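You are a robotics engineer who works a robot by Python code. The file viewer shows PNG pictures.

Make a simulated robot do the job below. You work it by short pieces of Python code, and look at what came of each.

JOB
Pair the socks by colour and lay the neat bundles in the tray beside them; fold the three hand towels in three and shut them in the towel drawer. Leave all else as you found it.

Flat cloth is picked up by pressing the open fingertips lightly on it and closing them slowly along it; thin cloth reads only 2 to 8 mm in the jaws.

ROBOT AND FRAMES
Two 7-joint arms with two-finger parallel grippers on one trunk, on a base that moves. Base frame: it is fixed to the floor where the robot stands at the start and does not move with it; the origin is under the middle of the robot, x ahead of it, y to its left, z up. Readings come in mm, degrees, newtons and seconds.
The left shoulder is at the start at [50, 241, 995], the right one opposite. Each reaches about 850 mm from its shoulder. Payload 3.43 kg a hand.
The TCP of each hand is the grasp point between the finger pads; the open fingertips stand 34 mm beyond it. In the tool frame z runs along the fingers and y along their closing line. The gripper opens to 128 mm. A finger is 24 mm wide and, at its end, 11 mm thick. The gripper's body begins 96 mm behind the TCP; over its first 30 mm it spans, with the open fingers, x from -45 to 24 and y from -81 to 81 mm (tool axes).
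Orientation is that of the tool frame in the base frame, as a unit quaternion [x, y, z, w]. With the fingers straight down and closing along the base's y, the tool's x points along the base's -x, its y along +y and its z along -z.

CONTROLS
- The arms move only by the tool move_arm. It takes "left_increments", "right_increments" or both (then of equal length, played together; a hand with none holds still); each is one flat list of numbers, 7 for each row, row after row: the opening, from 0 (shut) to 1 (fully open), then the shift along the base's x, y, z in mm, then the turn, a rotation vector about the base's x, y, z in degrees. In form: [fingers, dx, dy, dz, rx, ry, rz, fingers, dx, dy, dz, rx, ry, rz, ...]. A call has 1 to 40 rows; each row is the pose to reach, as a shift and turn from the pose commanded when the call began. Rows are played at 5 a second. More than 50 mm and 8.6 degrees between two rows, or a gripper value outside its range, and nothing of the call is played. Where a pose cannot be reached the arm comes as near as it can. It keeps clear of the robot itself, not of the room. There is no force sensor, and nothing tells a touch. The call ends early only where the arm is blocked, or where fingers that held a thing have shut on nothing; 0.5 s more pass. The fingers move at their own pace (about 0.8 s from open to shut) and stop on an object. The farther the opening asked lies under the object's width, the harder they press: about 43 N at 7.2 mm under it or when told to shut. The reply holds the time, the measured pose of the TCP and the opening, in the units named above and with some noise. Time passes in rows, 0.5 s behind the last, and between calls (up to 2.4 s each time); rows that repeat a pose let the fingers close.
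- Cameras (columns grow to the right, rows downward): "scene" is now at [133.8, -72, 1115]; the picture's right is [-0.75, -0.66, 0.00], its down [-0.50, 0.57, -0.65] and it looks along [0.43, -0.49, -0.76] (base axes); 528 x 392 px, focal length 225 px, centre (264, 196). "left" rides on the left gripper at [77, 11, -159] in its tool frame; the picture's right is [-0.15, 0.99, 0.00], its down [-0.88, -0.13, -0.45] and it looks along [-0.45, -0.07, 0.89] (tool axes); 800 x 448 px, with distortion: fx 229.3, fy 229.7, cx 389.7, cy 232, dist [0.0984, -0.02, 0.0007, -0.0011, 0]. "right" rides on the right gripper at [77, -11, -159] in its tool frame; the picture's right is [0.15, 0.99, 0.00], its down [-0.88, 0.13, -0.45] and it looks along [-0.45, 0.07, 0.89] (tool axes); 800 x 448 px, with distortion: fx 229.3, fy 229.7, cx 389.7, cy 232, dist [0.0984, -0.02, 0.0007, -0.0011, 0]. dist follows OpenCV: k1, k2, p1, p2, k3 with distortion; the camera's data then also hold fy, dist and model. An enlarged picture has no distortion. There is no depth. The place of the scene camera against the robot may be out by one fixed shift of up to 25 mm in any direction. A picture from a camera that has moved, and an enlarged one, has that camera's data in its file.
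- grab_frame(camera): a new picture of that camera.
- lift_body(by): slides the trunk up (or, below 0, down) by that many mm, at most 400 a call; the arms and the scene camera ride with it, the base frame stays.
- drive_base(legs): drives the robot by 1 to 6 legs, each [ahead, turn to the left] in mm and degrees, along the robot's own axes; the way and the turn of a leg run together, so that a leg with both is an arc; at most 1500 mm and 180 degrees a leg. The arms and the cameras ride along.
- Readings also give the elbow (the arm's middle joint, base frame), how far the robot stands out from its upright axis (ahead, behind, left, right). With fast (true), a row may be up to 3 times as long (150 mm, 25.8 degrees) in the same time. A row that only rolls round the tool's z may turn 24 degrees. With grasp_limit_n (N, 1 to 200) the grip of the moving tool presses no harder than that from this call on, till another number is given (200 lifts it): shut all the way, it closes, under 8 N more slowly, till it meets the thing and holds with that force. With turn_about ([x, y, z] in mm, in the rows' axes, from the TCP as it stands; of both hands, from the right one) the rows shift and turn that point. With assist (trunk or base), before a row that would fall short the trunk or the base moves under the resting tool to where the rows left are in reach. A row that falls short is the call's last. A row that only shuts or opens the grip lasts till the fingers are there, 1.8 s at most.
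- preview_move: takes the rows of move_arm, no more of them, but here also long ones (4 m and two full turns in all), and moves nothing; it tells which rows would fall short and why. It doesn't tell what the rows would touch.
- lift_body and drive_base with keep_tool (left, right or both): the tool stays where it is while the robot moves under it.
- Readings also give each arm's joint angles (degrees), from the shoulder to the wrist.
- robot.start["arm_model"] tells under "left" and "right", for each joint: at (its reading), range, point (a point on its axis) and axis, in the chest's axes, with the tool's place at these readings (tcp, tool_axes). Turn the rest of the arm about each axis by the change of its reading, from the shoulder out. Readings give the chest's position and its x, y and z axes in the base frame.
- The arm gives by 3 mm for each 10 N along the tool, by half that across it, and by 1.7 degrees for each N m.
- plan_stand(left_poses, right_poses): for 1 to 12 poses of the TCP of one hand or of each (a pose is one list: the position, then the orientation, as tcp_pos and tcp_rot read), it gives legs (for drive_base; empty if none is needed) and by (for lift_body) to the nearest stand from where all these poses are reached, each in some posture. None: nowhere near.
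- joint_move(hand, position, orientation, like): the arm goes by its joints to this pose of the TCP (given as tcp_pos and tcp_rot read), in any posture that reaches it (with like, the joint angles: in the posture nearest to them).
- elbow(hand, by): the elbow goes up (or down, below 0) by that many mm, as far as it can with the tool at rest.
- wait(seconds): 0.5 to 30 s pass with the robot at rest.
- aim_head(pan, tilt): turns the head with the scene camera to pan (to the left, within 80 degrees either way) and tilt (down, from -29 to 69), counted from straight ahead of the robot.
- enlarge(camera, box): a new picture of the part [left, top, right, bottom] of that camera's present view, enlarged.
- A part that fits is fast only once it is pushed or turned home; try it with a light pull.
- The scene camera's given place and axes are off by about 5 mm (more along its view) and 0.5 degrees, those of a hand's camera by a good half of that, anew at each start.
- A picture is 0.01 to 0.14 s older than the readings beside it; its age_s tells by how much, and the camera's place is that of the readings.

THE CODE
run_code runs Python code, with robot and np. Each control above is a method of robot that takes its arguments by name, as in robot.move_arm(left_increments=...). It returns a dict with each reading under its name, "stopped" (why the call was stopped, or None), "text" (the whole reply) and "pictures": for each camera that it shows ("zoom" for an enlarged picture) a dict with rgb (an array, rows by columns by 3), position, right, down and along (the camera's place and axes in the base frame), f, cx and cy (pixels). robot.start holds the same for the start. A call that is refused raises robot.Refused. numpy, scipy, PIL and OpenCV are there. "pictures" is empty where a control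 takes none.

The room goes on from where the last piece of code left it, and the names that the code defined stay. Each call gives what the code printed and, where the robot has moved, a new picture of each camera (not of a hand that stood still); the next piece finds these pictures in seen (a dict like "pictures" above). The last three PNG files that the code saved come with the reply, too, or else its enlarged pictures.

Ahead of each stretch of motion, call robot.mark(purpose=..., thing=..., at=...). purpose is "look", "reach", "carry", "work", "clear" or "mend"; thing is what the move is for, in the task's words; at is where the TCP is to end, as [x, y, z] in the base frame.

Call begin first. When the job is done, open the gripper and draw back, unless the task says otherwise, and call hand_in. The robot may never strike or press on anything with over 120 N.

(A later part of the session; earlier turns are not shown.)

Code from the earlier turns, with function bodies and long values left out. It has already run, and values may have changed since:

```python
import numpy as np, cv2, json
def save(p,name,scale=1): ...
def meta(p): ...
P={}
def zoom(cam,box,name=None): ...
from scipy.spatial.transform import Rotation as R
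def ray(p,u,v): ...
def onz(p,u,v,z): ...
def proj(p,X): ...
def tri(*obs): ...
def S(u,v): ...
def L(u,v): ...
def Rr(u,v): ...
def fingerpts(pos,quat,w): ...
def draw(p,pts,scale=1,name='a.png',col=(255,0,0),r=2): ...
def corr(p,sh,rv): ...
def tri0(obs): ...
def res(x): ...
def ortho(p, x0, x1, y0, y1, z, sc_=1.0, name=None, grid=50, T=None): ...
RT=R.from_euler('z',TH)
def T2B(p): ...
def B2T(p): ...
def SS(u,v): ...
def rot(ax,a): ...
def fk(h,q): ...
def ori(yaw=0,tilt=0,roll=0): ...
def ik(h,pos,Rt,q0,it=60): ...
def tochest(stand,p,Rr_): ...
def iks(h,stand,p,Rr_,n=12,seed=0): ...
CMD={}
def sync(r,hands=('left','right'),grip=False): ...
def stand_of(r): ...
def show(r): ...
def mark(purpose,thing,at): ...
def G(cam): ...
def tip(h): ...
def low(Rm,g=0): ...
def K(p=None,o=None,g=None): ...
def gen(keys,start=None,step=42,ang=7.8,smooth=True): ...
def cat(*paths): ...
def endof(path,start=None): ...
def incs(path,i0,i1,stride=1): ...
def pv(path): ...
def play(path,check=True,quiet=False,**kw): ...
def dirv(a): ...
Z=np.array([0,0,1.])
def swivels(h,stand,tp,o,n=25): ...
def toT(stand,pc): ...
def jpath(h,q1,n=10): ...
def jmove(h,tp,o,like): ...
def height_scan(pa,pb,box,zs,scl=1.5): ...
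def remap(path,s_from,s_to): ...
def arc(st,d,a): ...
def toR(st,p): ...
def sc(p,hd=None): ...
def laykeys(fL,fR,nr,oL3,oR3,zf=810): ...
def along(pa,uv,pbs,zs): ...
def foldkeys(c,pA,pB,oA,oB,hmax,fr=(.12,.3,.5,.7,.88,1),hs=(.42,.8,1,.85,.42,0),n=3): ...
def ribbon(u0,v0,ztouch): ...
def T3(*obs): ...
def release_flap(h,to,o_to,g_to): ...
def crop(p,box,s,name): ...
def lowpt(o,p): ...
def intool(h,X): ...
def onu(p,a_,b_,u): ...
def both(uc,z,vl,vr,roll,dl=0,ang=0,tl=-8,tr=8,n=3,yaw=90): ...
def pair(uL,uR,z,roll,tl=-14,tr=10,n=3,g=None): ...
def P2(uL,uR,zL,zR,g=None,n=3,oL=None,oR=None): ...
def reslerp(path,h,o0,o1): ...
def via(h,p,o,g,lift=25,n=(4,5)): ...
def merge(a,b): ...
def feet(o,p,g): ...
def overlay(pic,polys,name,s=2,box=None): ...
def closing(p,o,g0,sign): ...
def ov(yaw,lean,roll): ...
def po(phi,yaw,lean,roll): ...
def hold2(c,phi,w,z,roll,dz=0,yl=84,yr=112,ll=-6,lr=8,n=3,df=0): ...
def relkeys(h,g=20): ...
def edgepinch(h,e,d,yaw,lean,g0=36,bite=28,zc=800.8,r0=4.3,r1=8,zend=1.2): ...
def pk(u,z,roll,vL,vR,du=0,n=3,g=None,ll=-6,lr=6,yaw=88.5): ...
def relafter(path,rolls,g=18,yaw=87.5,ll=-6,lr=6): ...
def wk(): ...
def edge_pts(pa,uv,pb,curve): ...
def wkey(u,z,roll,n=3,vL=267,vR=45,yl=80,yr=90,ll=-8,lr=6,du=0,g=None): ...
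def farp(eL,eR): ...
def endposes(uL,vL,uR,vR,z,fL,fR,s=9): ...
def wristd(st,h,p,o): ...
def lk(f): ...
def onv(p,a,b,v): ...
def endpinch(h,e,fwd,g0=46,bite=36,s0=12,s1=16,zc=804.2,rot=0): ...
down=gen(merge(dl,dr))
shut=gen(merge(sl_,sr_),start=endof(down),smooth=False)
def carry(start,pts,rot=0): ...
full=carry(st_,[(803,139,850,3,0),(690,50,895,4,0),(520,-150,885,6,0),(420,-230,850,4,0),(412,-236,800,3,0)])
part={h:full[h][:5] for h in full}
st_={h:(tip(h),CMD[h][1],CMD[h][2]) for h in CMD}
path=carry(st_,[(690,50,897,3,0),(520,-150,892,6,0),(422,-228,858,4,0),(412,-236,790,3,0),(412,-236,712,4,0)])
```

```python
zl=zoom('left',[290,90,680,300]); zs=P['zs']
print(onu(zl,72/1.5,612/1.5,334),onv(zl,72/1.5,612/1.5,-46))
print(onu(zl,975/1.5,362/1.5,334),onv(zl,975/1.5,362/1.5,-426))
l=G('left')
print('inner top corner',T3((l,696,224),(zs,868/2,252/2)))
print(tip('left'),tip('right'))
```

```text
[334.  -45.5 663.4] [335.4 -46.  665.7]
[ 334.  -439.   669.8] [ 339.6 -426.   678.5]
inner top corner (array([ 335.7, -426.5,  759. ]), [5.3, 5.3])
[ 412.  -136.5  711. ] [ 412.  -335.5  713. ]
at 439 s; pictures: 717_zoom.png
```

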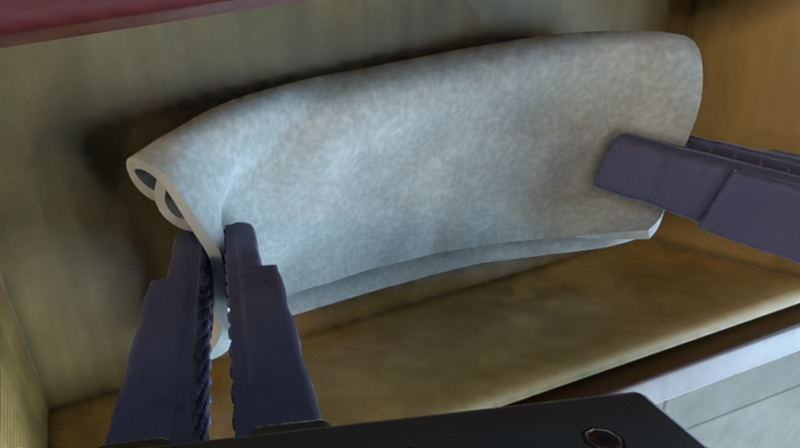

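```python
def setdown(z,fL,fR,spread=2,g=40,up=45,s2=8,rot=0):
    pl,pr=tip('left'),tip('right'); dz=z-(pl[2]+pr[2])/2; Rz=R.from_euler('z',rot,degrees=True); V=Rz.apply([0,1,0])
    pl=pl+V*spread+Z*dz; pr=pr-V*spread+Z*dz
    dn=gen([dict(L=K(pl),R=K(pr),n=4)])
    oL,oR=Rz*ov(180,-s2,-fL),Rz*ov(0,s2,-fR); w=(g-9)/2
    op=gen([dict(L=K(pl+V*w+Z*1,oL,g),R=K(pr-V*w+Z*1,oR,g),n=5),dict(L=K(pl+V*(w+4)+Z*16),R=K(pr-V*(w+4)+Z*16),n=2),dict(L=K(pl+V*(w+6)+Z*up),R=K(pr-V*(w+6)+Z*up),n=2)],start=endof(dn),smooth=False)
    return dn,op
dn,op=setdown(679,2,14)
dl,sl_=endpinch('left',(769,-27),3); dr,sr_=endpinch('right',(769,-290),7)
eo=endof(op)
nxt=gen([dict(L=K([415,-112,835]),R=K([415,-355,835]),n=4),dict(L=K([560,-80,900],None,46),R=K([560,-305,905],None,46),n=5),dict(L=K(dl[0]['L'][0]+Z*30,dl[0]['L'][1]),R=K(dr[0]['R'][0]+Z*30,dr[0]['R'][1]),n=6)],start=eo)
if pv(cat(dn,op,nxt)):
    mark('carry','white towel',[411,-125,711]); r=play(dn,check=False)
    mark('clear','white towel',[411,-110,756]); r=play(op,check=False)
    save(zoom('left',[270,90,660,300]),'a.png',1.5); save(zoom('right',[290,90,680,300]),'b.png',1.5); save(zoom('scene',[225,200,435,385]),'c.png',2)
```

```text
preview 29 rows, stride 1 : every row is in reach
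t 440.1 stopped None stand [ 165.7   61.4  -10.9 1198. ]
  left [ 410.6 -125.2  712.6] d [-0.2 -0.1  1.9] ang 0.6 grip 7.6 elbow [ 527.  177. 1079.] q [  69.   -8. -122.   91. -128.   51.  129.]
  right [ 404.3 -346.5  712.3] d [0.5 0.1 0.6] ang 0.2 grip 8.4 elbow [ 134. -486. 1130.] q [  7.  80. -55. 108.  76. -32.  14.]
t 442.3 stopped None stand [ 165.7   61.4  -10.9 1198.1]
  left [ 410.7 -107.9  757.1] d [-0.1  0.4  0.4] ang 0.4 grip 39.8 elbow [ 534.  175. 1097.] q [  72.   -8. -115.   96. -118.   65.  124.]
  right [ 403.6 -363.8  757.9] d [-0.2 -0.2  0.3] ang 0.2 grip 39.6 elbow [ 129. -492. 1169.] q [  8.  87. -52. 118.  63. -38.  28.]
at 442 s; pictures: scene, right, left, a.png, b.png, c.png
```

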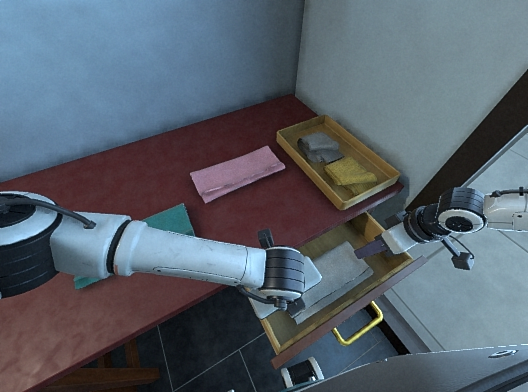

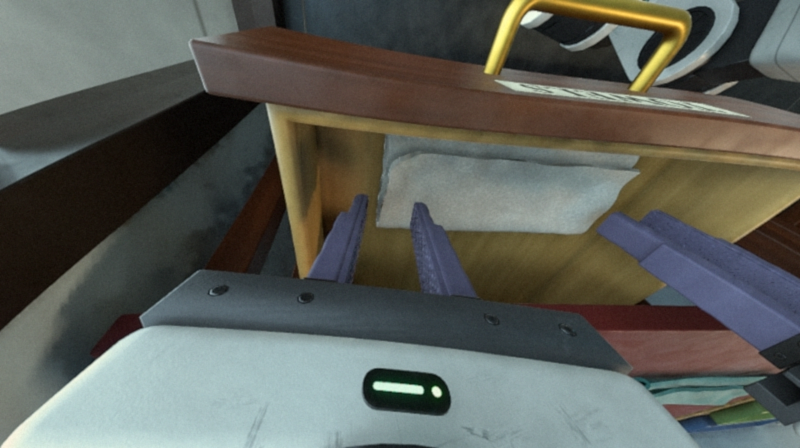

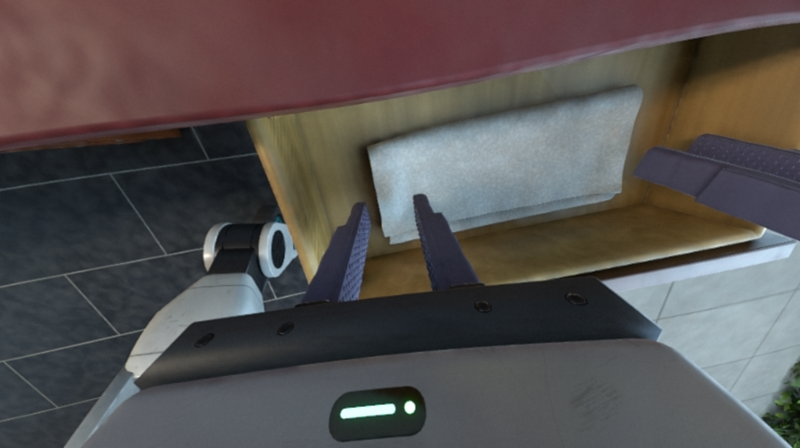

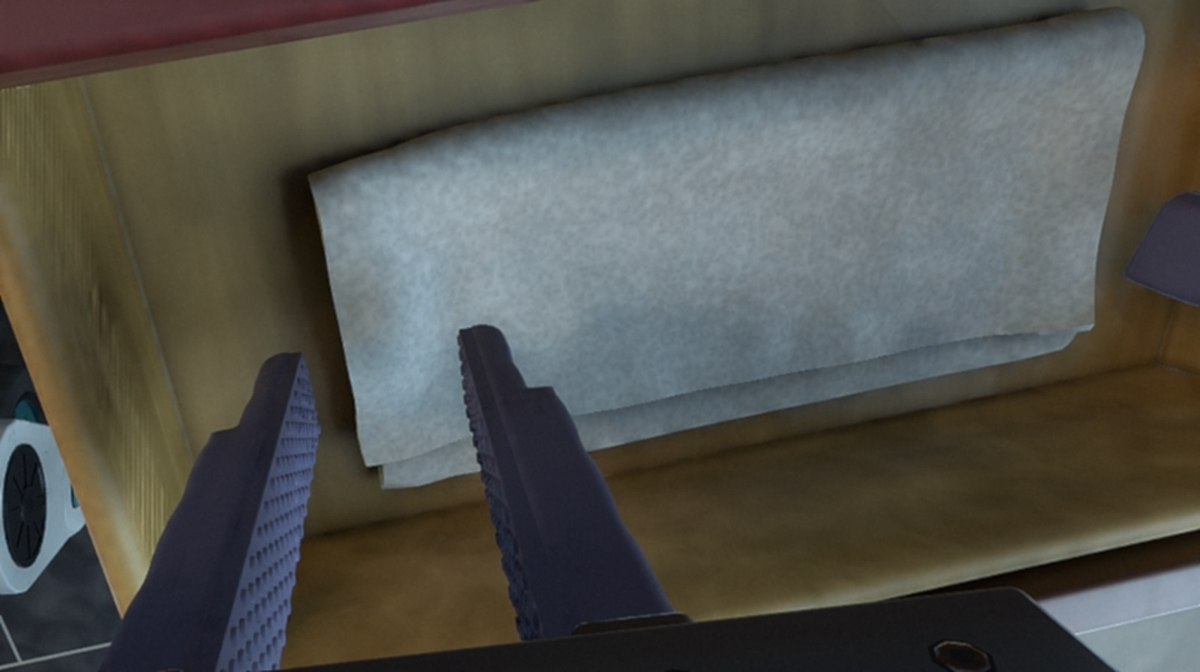

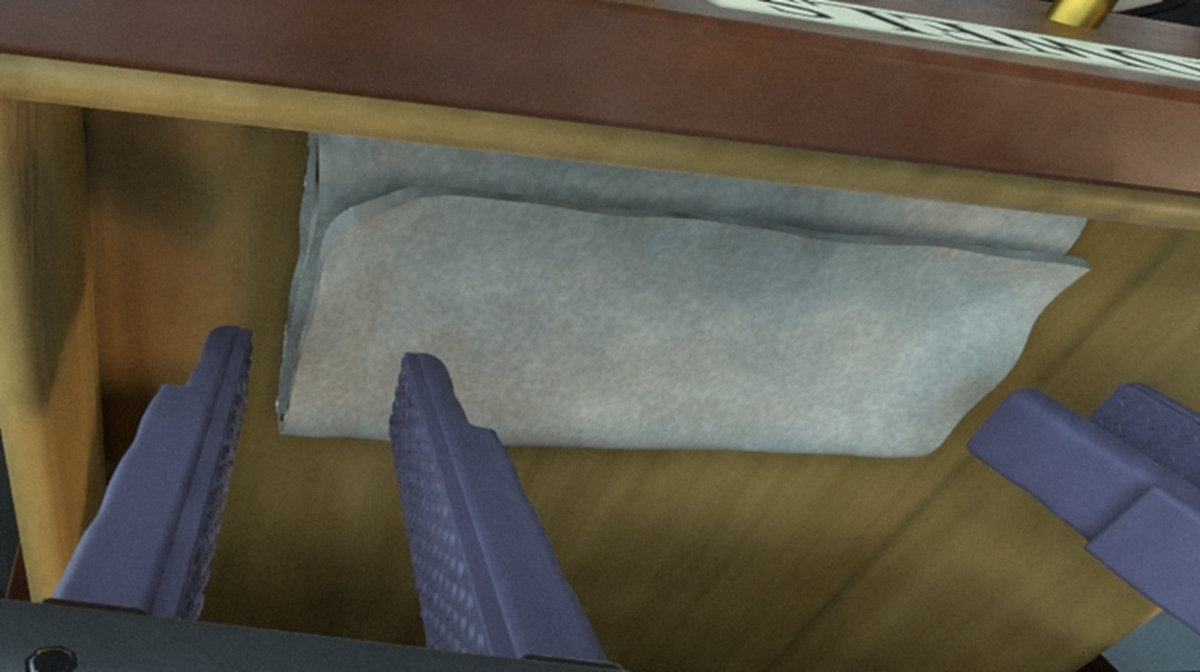

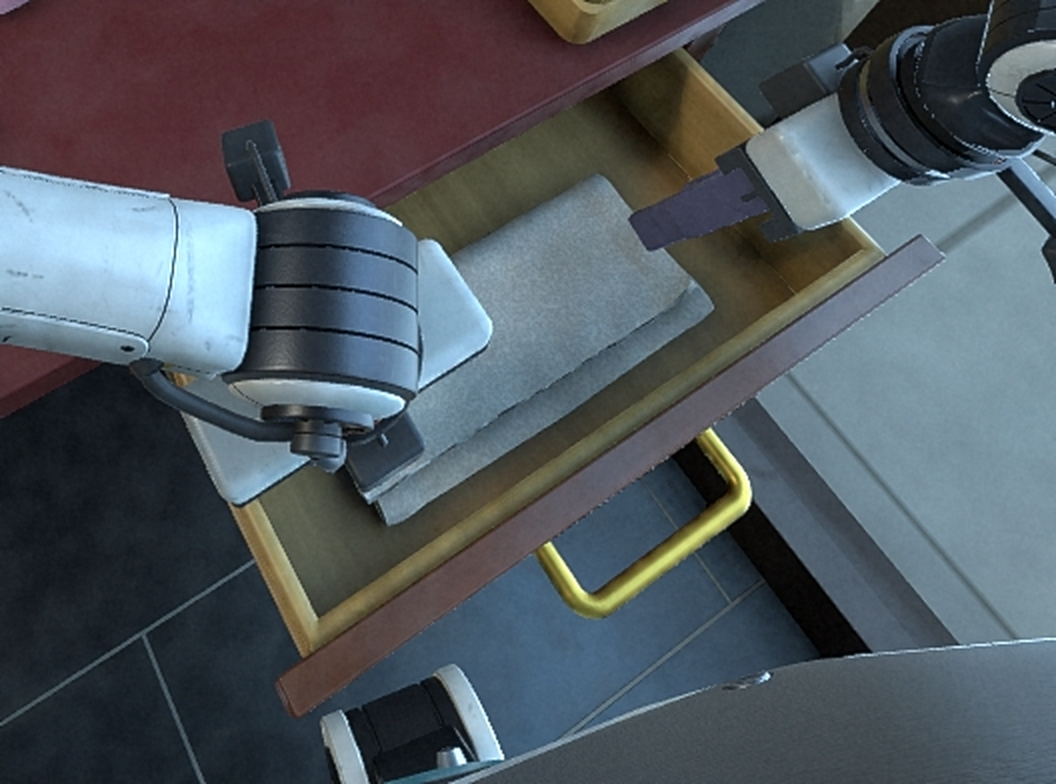

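```python
import inspect
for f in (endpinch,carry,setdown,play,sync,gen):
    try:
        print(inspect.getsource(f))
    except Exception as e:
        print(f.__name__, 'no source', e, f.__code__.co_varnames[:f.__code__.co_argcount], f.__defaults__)
print({h:(np.round(tip(h),1),CMD[h][2]) for h in CMD})
p=G('scene')
save(p,'a.png',2)
print(type(nxt), {h:len(nxt[h]) for h in nxt})
```

```text
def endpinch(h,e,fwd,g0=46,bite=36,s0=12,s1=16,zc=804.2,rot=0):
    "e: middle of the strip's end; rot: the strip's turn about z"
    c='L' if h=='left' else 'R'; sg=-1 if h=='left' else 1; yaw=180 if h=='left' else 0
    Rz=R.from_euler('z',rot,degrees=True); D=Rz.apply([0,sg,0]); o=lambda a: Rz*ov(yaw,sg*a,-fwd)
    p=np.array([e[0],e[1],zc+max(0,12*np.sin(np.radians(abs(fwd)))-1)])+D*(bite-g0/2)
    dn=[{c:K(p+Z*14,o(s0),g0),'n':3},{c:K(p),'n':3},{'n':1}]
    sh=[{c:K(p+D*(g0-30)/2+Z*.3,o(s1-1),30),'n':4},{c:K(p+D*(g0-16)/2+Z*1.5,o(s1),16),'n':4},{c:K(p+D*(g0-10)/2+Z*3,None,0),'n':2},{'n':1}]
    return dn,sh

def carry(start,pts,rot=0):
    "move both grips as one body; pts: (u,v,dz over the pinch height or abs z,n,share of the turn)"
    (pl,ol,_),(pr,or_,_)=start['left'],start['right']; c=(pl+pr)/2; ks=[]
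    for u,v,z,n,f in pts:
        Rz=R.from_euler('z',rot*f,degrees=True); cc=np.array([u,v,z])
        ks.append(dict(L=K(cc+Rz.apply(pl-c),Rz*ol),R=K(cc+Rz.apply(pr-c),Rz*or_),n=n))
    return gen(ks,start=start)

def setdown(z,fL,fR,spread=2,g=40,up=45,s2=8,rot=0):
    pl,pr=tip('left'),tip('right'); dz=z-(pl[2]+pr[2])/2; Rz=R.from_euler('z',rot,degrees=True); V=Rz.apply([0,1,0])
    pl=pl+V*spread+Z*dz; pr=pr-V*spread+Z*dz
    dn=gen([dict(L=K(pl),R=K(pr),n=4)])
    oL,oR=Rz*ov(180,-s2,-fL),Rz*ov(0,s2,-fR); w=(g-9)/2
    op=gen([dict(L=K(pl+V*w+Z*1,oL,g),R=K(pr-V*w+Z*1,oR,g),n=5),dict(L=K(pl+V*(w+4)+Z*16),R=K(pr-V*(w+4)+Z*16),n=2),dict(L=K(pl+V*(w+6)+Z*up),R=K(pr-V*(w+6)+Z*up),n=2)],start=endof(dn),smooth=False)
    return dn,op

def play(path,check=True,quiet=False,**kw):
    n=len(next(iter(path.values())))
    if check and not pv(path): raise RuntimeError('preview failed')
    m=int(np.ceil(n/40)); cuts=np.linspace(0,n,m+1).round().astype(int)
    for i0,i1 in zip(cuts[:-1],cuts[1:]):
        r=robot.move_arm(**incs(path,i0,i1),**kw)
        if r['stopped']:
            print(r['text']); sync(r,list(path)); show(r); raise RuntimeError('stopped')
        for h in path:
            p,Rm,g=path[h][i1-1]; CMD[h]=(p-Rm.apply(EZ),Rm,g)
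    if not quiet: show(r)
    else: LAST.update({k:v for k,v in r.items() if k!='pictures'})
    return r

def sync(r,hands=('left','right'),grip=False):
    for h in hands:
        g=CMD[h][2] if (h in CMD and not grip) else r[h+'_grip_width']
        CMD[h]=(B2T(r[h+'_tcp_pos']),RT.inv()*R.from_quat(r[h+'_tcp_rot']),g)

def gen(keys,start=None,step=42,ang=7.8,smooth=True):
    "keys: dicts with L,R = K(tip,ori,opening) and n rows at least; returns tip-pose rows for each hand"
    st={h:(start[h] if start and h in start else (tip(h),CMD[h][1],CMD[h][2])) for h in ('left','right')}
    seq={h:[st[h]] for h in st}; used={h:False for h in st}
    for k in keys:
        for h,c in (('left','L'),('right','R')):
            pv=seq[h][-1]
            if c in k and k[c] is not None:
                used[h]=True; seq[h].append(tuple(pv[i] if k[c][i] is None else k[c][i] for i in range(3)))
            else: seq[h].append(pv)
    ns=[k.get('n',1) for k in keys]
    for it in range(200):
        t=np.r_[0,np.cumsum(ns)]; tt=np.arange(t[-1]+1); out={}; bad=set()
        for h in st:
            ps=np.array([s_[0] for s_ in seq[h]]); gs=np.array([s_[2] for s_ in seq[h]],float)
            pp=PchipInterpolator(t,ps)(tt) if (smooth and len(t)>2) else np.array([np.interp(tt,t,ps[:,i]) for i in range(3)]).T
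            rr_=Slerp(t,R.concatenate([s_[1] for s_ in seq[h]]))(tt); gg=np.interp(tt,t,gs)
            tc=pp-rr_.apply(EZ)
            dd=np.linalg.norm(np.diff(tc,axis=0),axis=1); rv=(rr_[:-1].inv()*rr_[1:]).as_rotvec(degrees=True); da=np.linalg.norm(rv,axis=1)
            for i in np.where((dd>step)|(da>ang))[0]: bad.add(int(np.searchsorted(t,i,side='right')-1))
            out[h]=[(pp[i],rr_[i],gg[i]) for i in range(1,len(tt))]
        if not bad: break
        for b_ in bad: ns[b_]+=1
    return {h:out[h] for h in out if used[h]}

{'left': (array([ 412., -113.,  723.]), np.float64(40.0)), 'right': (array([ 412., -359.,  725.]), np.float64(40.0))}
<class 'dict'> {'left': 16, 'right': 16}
at 442 s; pictures: a.png
```

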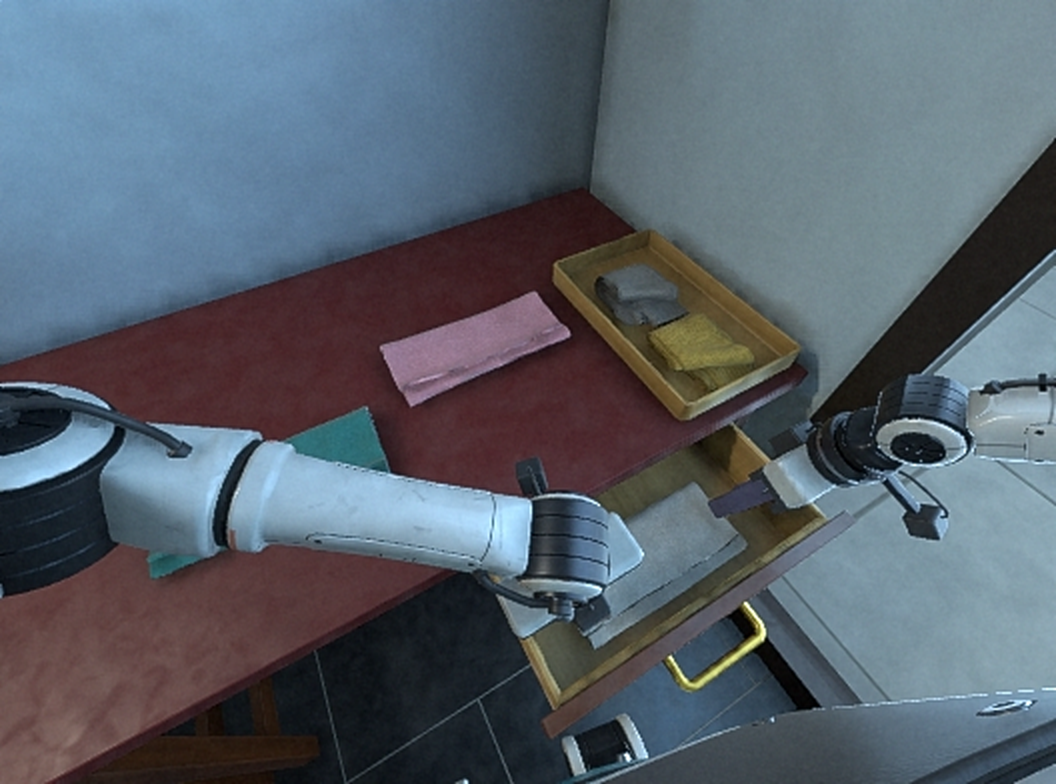

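```python
for i in range(16):
    print(i,[ (np.round(nxt[h][i][0]).tolist(), np.round(nxt[h][i][1].apply([0,0,1]),2).tolist(), round(float(nxt[h][i][2]))) for h in ('left','right')])
print(pv(nxt))
print(dl,dr)
```

```text
0 [([412.0, -113.0, 757.0], [0.03, -0.14, -0.99], 40), ([412.0, -359.0, 757.0], [0.24, 0.14, -0.96], 40)]
1 [([413.0, -113.0, 787.0], [0.03, -0.14, -0.99], 40), ([413.0, -358.0, 787.0], [0.24, 0.14, -0.96], 40)]
2 [([414.0, -112.0, 814.0], [0.03, -0.14, -0.99], 40), ([414.0, -357.0, 814.0], [0.24, 0.14, -0.96], 40)]
3 [([415.0, -112.0, 835.0], [0.03, -0.14, -0.99], 40), ([415.0, -355.0, 835.0], [0.24, 0.14, -0.96], 40)]
4 [([426.0, -109.0, 853.0], [0.03, -0.14, -0.99], 41), ([426.0, -350.0, 854.0], [0.24, 0.14, -0.96], 41)]
5 [([453.0, -103.0, 871.0], [0.03, -0.14, -0.99], 42), ([453.0, -339.0, 873.0], [0.24, 0.14, -0.96], 42)]
6 [([488.0, -95.0, 886.0], [0.03, -0.14, -0.99], 44), ([488.0, -326.0, 889.0], [0.24, 0.14, -0.96], 44)]
7 [([526.0, -87.0, 896.0], [0.03, -0.14, -0.99], 45), ([526.0, -314.0, 901.0], [0.24, 0.14, -0.96], 45)]
8 [([560.0, -80.0, 900.0], [0.03, -0.14, -0.99], 46), ([560.0, -305.0, 905.0], [0.24, 0.14, -0.96], 46)]
9 [([589.0, -74.0, 899.0], [0.04, -0.15, -0.99], 46), ([589.0, -299.0, 904.0], [0.22, 0.15, -0.96], 46)]
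10 [([619.0, -68.0, 898.0], [0.04, -0.16, -0.99], 46), ([619.0, -294.0, 902.0], [0.21, 0.16, -0.97], 46)]
11 [([649.0, -62.0, 894.0], [0.04, -0.17, -0.98], 46), ([649.0, -289.0, 898.0], [0.19, 0.17, -0.97], 46)]
12 [([679.0, -56.0, 887.0], [0.04, -0.18, -0.98], 46), ([679.0, -284.0, 891.0], [0.17, 0.18, -0.97], 46)]
13 [([709.0, -51.0, 878.0], [0.05, -0.19, -0.98], 46), ([709.0, -281.0, 881.0], [0.16, 0.19, -0.97], 46)]
14 [([739.0, -45.0, 865.0], [0.05, -0.2, -0.98], 46), ([739.0, -278.0, 867.0], [0.14, 0.2, -0.97], 46)]
15 [([769.0, -40.0, 848.0], [0.05, -0.21, -0.98], 46), ([769.0, -277.0, 849.0], [0.12, 0.21, -0.97], 46)]
preview 16 rows, stride 1 : every row is in reach
True
[{'L': (array([769. , -40. , 818.2]), Rotation.from_matrix(array([[ 1. , -0. ,  0.1],
                            [ 0. , -1. , -0.2],
                            [ 0.1,  0.2, -1. ]])), 46), 'n': 3}, {'L': (array([769. , -40. , 804.2]), None, None), 'n': 3}, {'n': 1}] [{'R': (array([ 769. , -277. ,  818.7]), Rotation.from_matrix(array([[-1. , -0. ,  0.1],
                            [ 0. ,  1. ,  0.2],
                            [-0.1,  0.2, -1. ]])), 46), 'n': 3}, {'R': (array([ 769. , -277. ,  804.7]), None, None), 'n': 3}, {'n': 1}]
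at 442 s; pictures: scene
```

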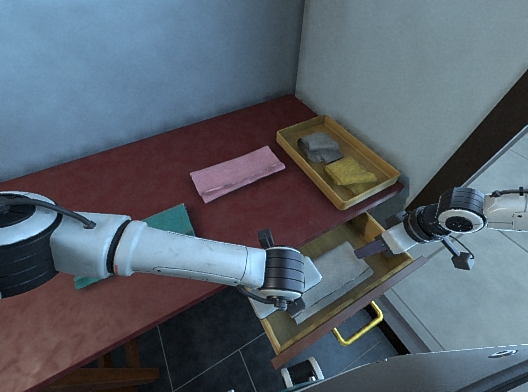

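```python
mark('reach','pink hand towel',(769,-277,805))
r=play(nxt); sync(r)
ortho(G('left'),670,870,-110,60,810,4,'a.png',T=T2B)
ortho(G('right'),670,870,-370,-200,810,4,'b.png',T=T2B)
```

```text
preview 16 rows, stride 1 : every row is in reach
t 445.9 stopped None stand [ 165.7   61.4  -10.9 1198.1]
  left [767.5 -32.6 881.3] d [ 0.3  0.4 -0.1] ang 0.6 grip 46.8 elbow [ 567.  248. 1153.] q [ 82.   7. -92.  50. -89.  71.  53.]
  right [ 764.8 -283.7  882.2] d [-0.   0.3  0.5] ang 0.4 grip 46.6 elbow [ 437. -316. 1106.] q [ 70.  17. -48.  37.  62. -87.   1.]
at 446 s; pictures: scene, right, left, a.png, b.png
```

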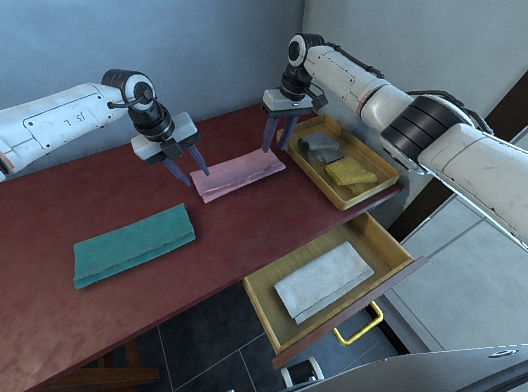

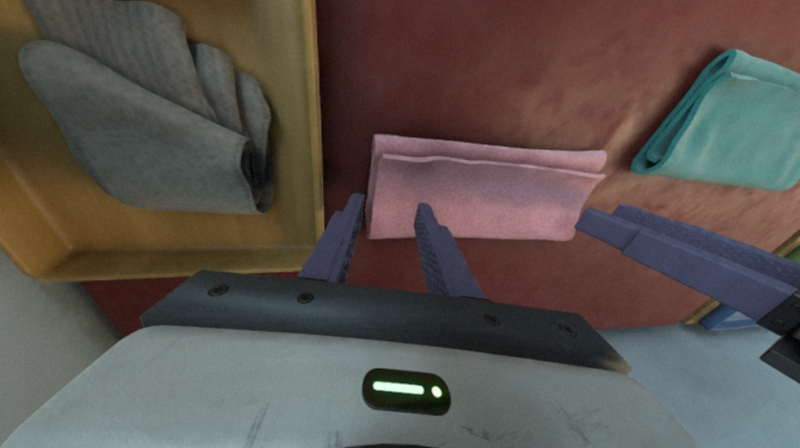

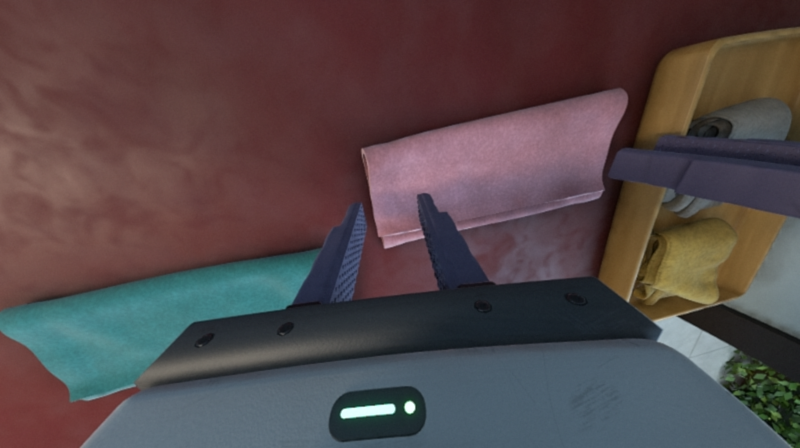

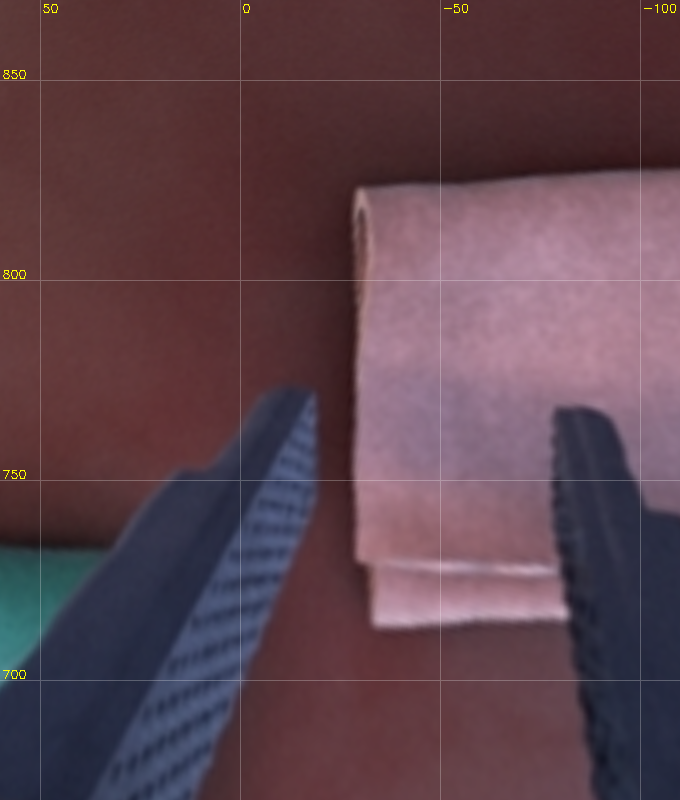

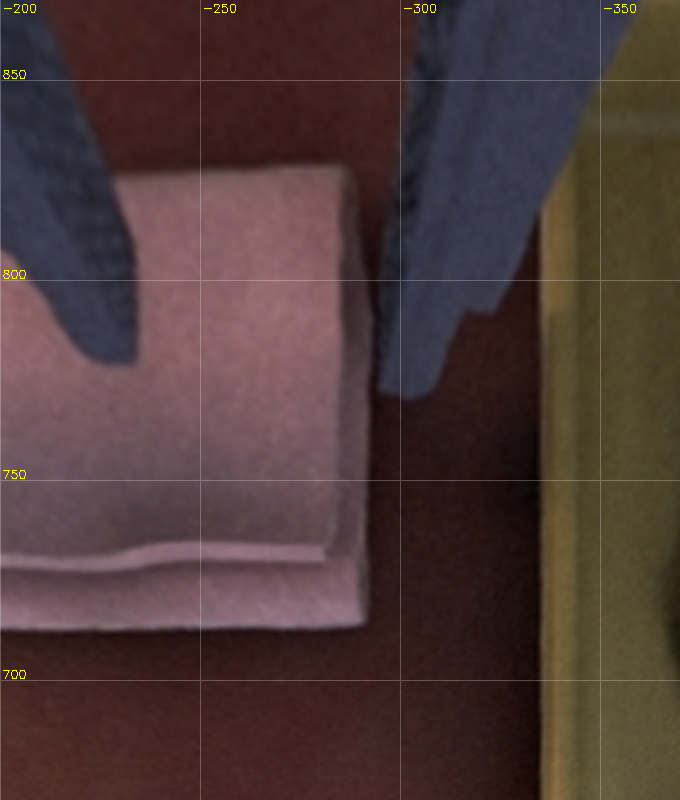

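```python
z1=zoom('right',[270,150,400,290]); save(z1,'a.png',1)
```

```text
at 446 s; pictures: a.png
```

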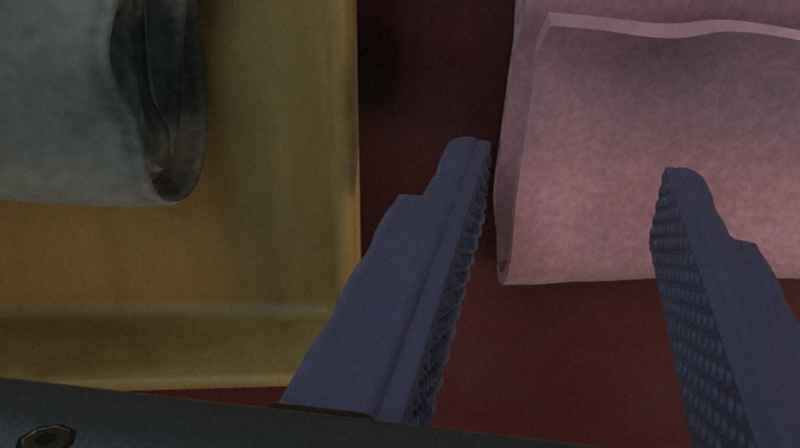

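```python
def tray(p,u,v):
    o,d=ray(p,u,v); o=B2T(o); d=RT.inv().apply(d); return o,d
Rm=CMD['right'][1]; tp=tip('right')
def ontoolx(p,u,v,x):
    o,d=tray(p,u,v); o=Rm.inv().apply(o-tp); d=Rm.inv().apply(d); return o+d*(x-o[0])/d[0]
for px in [(452,141),(438,165),(422,195),(399,196),(372,240),(330,315),(282,402),(480,140),(378,420)]:
    print(px,np.round(ontoolx(z1,*px,12),1))
for px in [(357,10),(359,150),(361,250)]:
    print(px,np.round(B2T(onz(z1,*px,845)),1), np.round(B2T(onz(z1,*px,800)),1))
print(B2T(z1['position']))
```

```text
(452, 141) [ 12.  -34.3  -2.3]
(438, 165) [ 12.  -35.  -21.5]
(422, 195) [ 12.  -35.4 -41.1]
(399, 196) [ 12.  -39.9 -43.3]
(372, 240) [ 12.  -40.4 -65.7]
(330, 315) [ 12.  -40.5 -93.1]
(282, 402) [  12.   -40.4 -115. ]
(480, 140) [ 12.  -27.3   1.7]
(378, 420) [  12.   -27.6 -116.4]
(357, 10) [ 723.4 -334.   845. ] [ 736.8 -335.9  800. ]
(359, 150) [ 759.2 -334.1  845. ] [ 781.7 -336.1  800. ]
(361, 250) [ 790.4 -334.1  845. ] [ 820.6 -336.   800. ]
[ 669.3 -326.3 1025.4]
at 446 s; pictures: none, as the robot has not moved
```

```python
dl,sl_=endpinch('left',(769,-28),3); dr,sr_=endpinch('right',(769,-289.5),7)
down=gen(merge(dl,dr)); shut=gen(merge(sl_,sr_),start=endof(down),smooth=False)
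r=play(cat(down,shut))
```

```text
preview 18 rows, stride 1 : every row is in reach
t 449.7 stopped None stand [ 165.7   61.4  -10.9 1198. ]
  left [766.9 -48.7 840.7] d [-0.3  0.9  0.9] ang 0.4 grip 6.4 elbow [ 562.  239. 1127.] q [ 77.   5. -92.  46. -90.  64.  51.]
  right [ 764.9 -268.1  840.3] d [ 0.  -0.3  0.2] ang 0.4 grip 10.6 elbow [ 436. -305. 1088.] q [ 66.  15. -46.  32.  63. -82.  -3.]
at 450 s; pictures: scene, right, left
```

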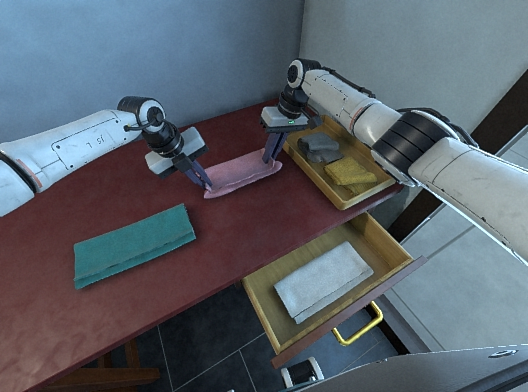

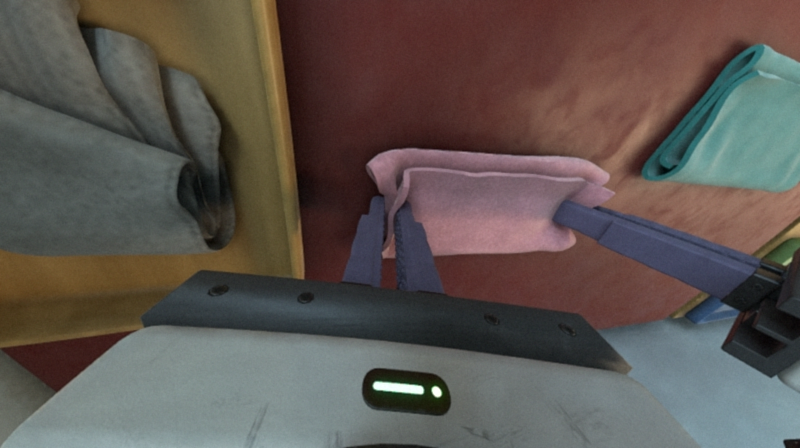

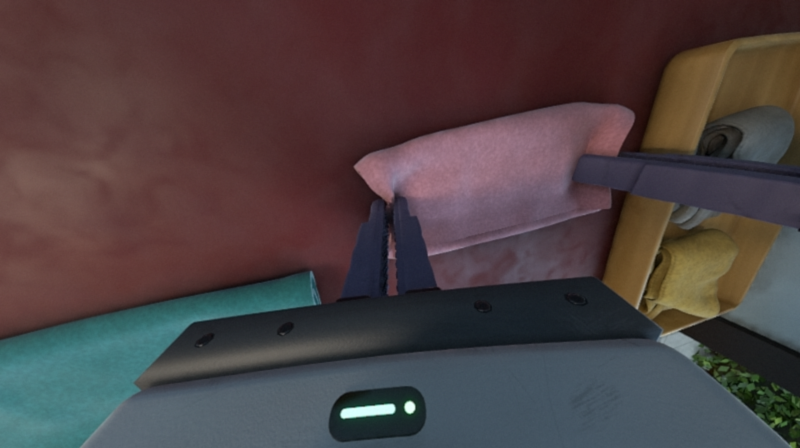

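```python
zoom('left',[330,130,470,290],'a.png'); zoom('right',[330,130,470,290],'b.png'); zoom('scene',[170,135,300,215],'c.png')
```

```text
at 450 s; pictures: a.png, b.png, c.png
```

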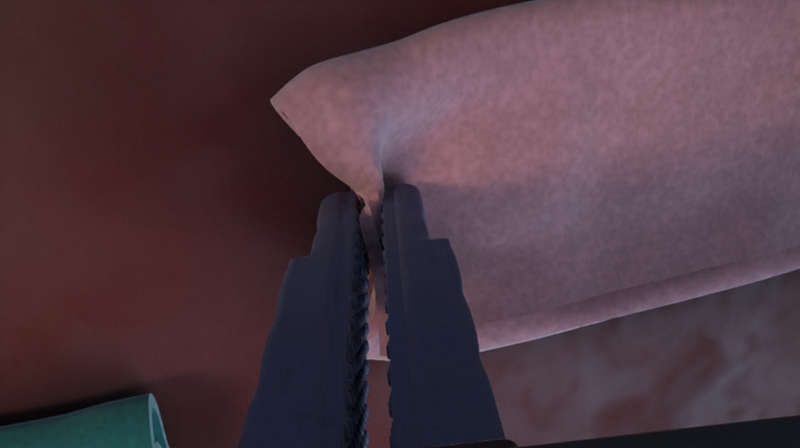

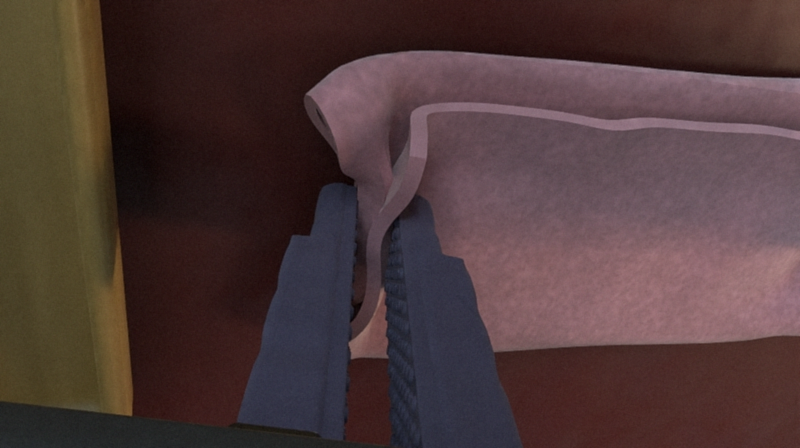

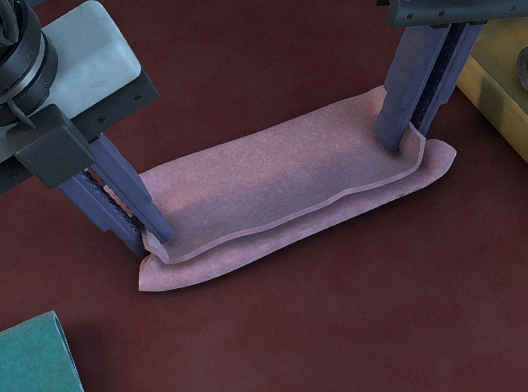

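```python
st_={h:(tip(h),CMD[h][1],CMD[h][2]) for h in CMD}
print({h:np.round(st_[h][0],1) for h in st_})
cp=carry(st_,[(767,-159,850,4,0),(690,-165,897,3,0),(520,-200,894,5,0),(422,-228,858,4,0),(412,-236,790,3,0),(412,-236,726,3,0)])
for i in range(len(cp['left'])): print(i,np.round(cp['left'][i][0]),np.round(cp['right'][i][0]))
print(pv(cp))
```

```text
{'left': array([769. , -59. , 807.2]), 'right': array([ 769. , -258.5,  807.7])}
0 [769. -59. 816.] [ 769. -259.  816.]
1 [769. -59. 826.] [ 769. -259.  826.]
2 [768. -59. 837.] [ 768. -259.  838.]
3 [767. -59. 850.] [ 767. -259.  850.]
4 [753. -60. 868.] [ 753. -260.  868.]
5 [723. -62. 887.] [ 723. -262.  888.]
6 [690. -65. 897.] [ 690. -265.  897.]
7 [658. -70. 897.] [ 658. -269.  897.]
8 [623. -76. 896.] [ 623. -276.  897.]
9 [586. -84. 896.] [ 586. -284.  896.]
10 [551. -93. 895.] [ 551. -292.  895.]
11 [ 520. -100.  894.] [ 520. -300.  894.]
12 [ 490. -108.  890.] [ 490. -307.  890.]
13 [ 460. -116.  882.] [ 460. -315.  882.]
14 [ 435. -123.  871.] [ 435. -323.  871.]
15 [ 422. -128.  858.] [ 422. -328.  858.]
16 [ 417. -132.  839.] [ 417. -332.  840.]
17 [ 413. -135.  814.] [ 413. -335.  815.]
18 [ 412. -136.  790.] [ 412. -336.  790.]
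19 [ 412. -136.  768.] [ 412. -336.  768.]
20 [ 412. -136.  747.] [ 412. -336.  747.]
21 [ 412. -136.  726.] [ 412. -336.  726.]
preview 22 rows, stride 1 : every row is in reach
True
at 450 s; pictures: scene
```

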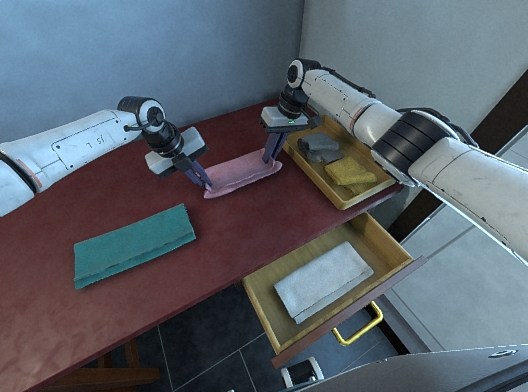

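```python
mark('carry','pink hand towel',(412,-336,692))
r=play({h:cp[h][:4] for h in cp})
zoom('scene',[165,115,305,215],'c.png')
```

```text
preview 4 rows, stride 1 : every row is in reach
t 451.1 stopped None stand [ 165.7   61.4  -10.9 1198. ]
  left [764.6 -49.9 882.2] d [-0.7  0.  -0.2] ang 0.4 grip 6.4 elbow [ 567.  249. 1148.] q [ 81.   7. -91.  52. -89.  68.  55.]
  right [ 763.  -268.3  882. ] d [ 0.1 -0.3 -0.7] ang 0.4 grip 10.4 elbow [ 432. -320. 1095.] q [ 67.  18. -45.  40.  63. -87.   2.]
at 451 s; pictures: scene, right, left, c.png
```

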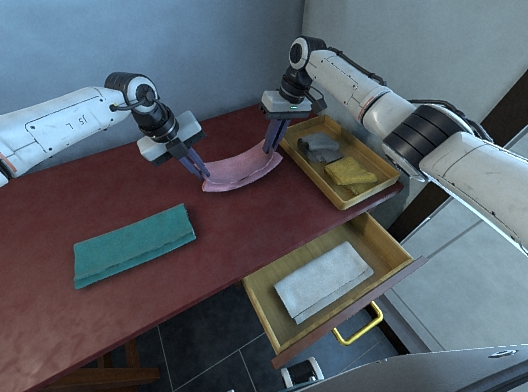

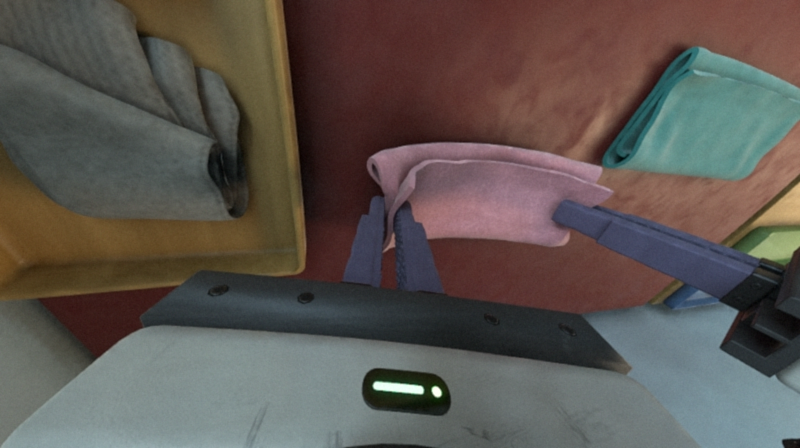

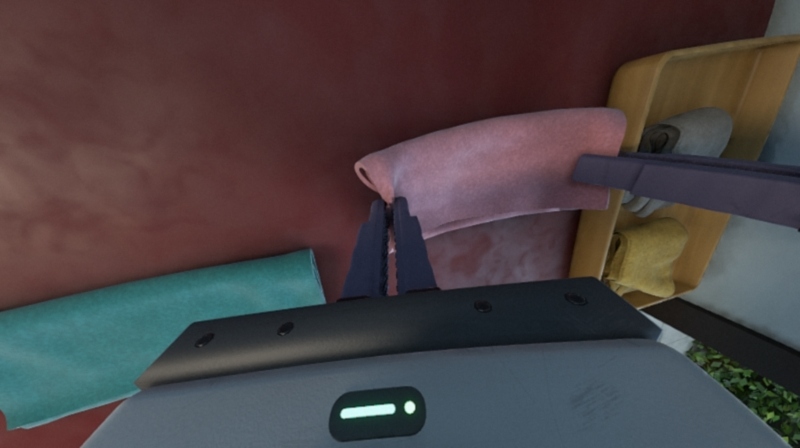

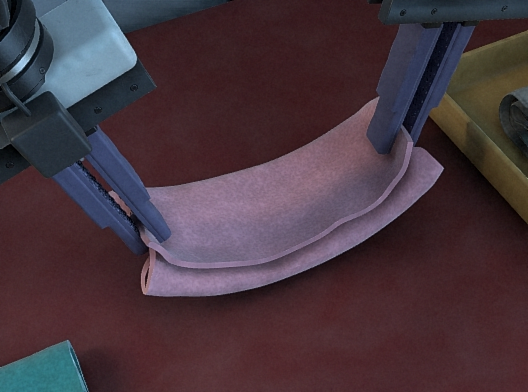

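```python
r=play({h:cp[h][4:] for h in cp})
zoom('scene',[225,200,435,385],'c.png')
```

```text
preview 18 rows, stride 1 : every row is in reach
t 455.2 stopped None stand [ 165.7   61.4  -10.9 1198. ]
  left [ 409.6 -126.9  758.3] d [-0.6 -0.  -0.1] ang 0.4 grip 6.4 elbow [ 534.  187. 1084.] q [  70.   -6. -114.   98. -127.   61.  129.]
  right [ 408.4 -345.   758.1] d [ 0.6  0.  -0.6] ang 0.5 grip 10.4 elbow [ 131. -487. 1136.] q [  2.  81. -39. 112.  80. -49.  14.]
at 455 s; pictures: scene, right, left, c.png
```

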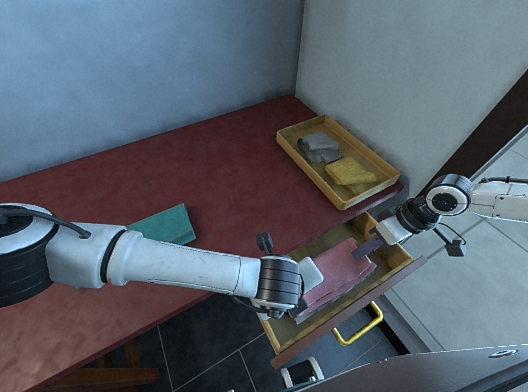

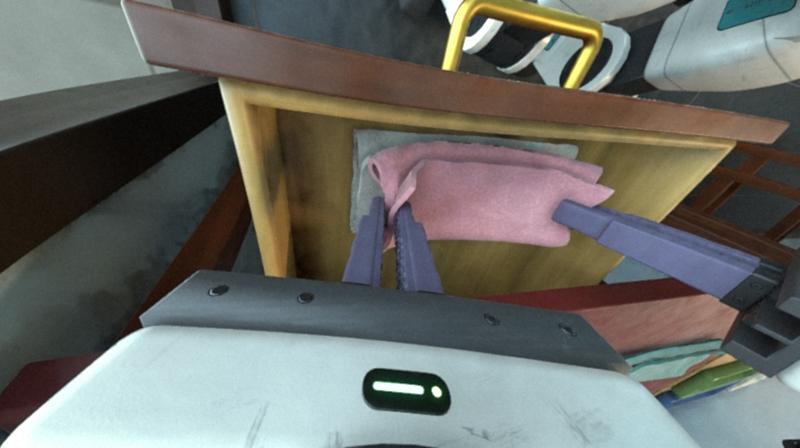

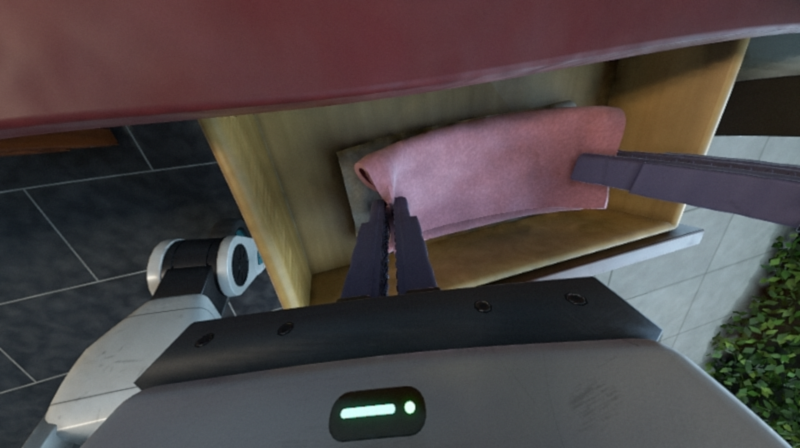

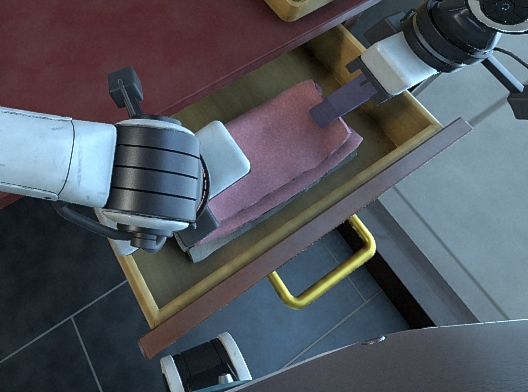

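```python
dn,op=setdown(691,3,7,spread=2,g=40,up=45,s2=8)
assert pv(cat(dn,op))
r=play(dn,check=False)
zoom('scene',[225,200,435,385],'c.png')
zoom('left',[300,100,650,300],'a.png'); zoom('right',[320,100,650,290],'b.png')
```

```text
preview 13 rows, stride 1 : every row is in reach
t 456.5 stopped None stand [ 165.7   61.4  -10.9 1198.7]
  left [ 409.8 -124.8  724.1] d [-0.4  0.1  0.7] ang 0.4 grip 6.4 elbow [ 526.  186. 1067.] q [  66.   -6. -118.   93. -130.   57.  128.]
  right [ 408.6 -347.8  723.3] d [ 0.8 -0.7 -0.4] ang 0.5 grip 10.4 elbow [ 133. -480. 1108.] q [  2.  75. -40. 107.  78. -48.  11.]
at 457 s; pictures: scene, right, left, c.png, a.png, b.png
```

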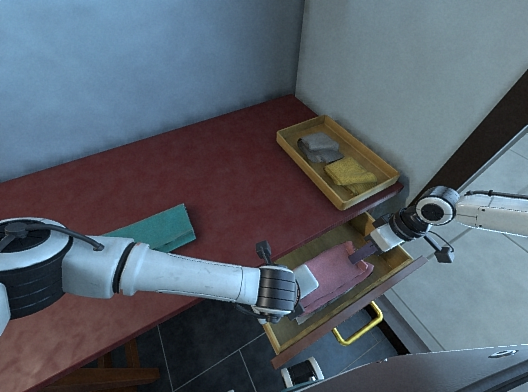

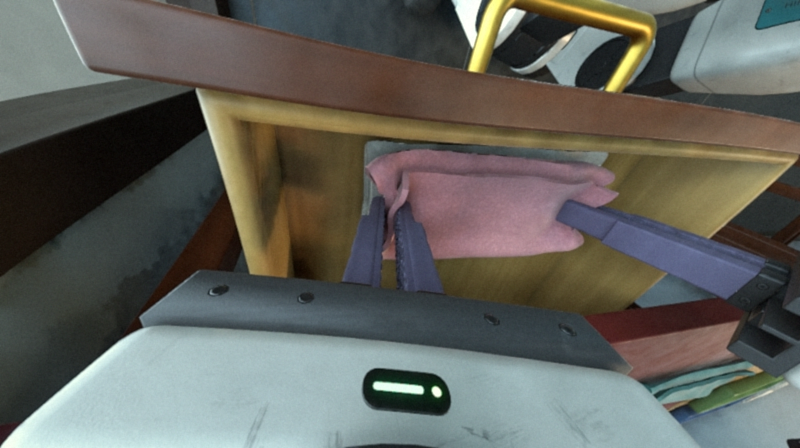

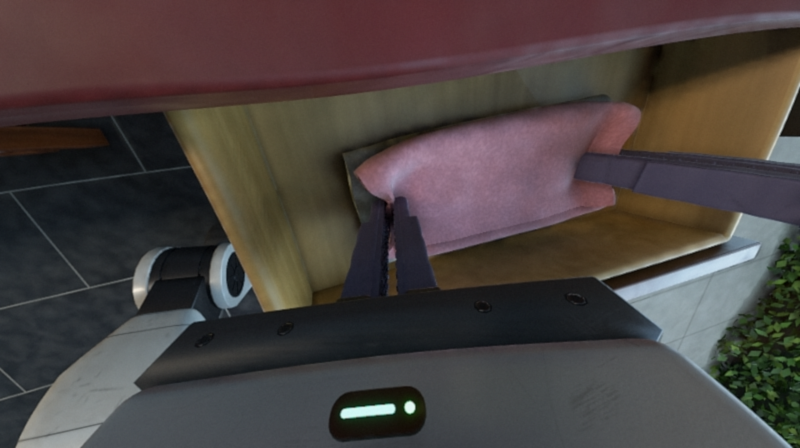

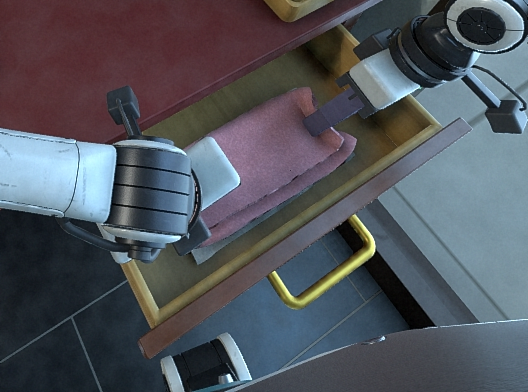

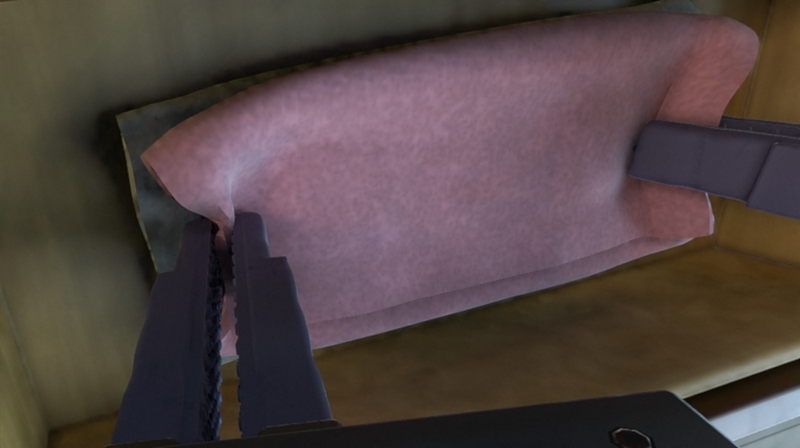

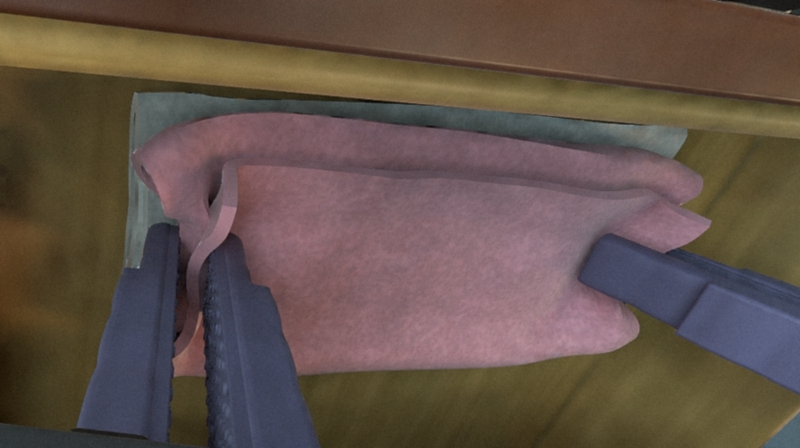

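```python
mark('clear','pink hand towel',(412,-359,736))
r=play(op)
zoom('scene',[225,200,435,385],'c.png')
zoom('left',[300,100,650,300],'a.png'); zoom('right',[320,100,650,290],'b.png')
```

```text
preview 9 rows, stride 1 : every row is in reach
t 459.3 stopped None stand [ 165.7   61.4  -10.9 1196.9]
  left [ 410.3 -107.9  769.8] d [0.1 0.1 0.4] ang 0.6 grip 40.4 elbow [ 535.  172. 1102.] q [  73.   -8. -114.   97. -118.   68.  126.]
  right [ 408.1 -364.4  769.4] d [ 0.2 -0.4 -0.2] ang 0.6 grip 39.6 elbow [ 132. -490. 1147.] q [  3.  83. -39. 117.  70. -52.  22.]
at 459 s; pictures: scene, right, left, c.png, a.png, b.png
```

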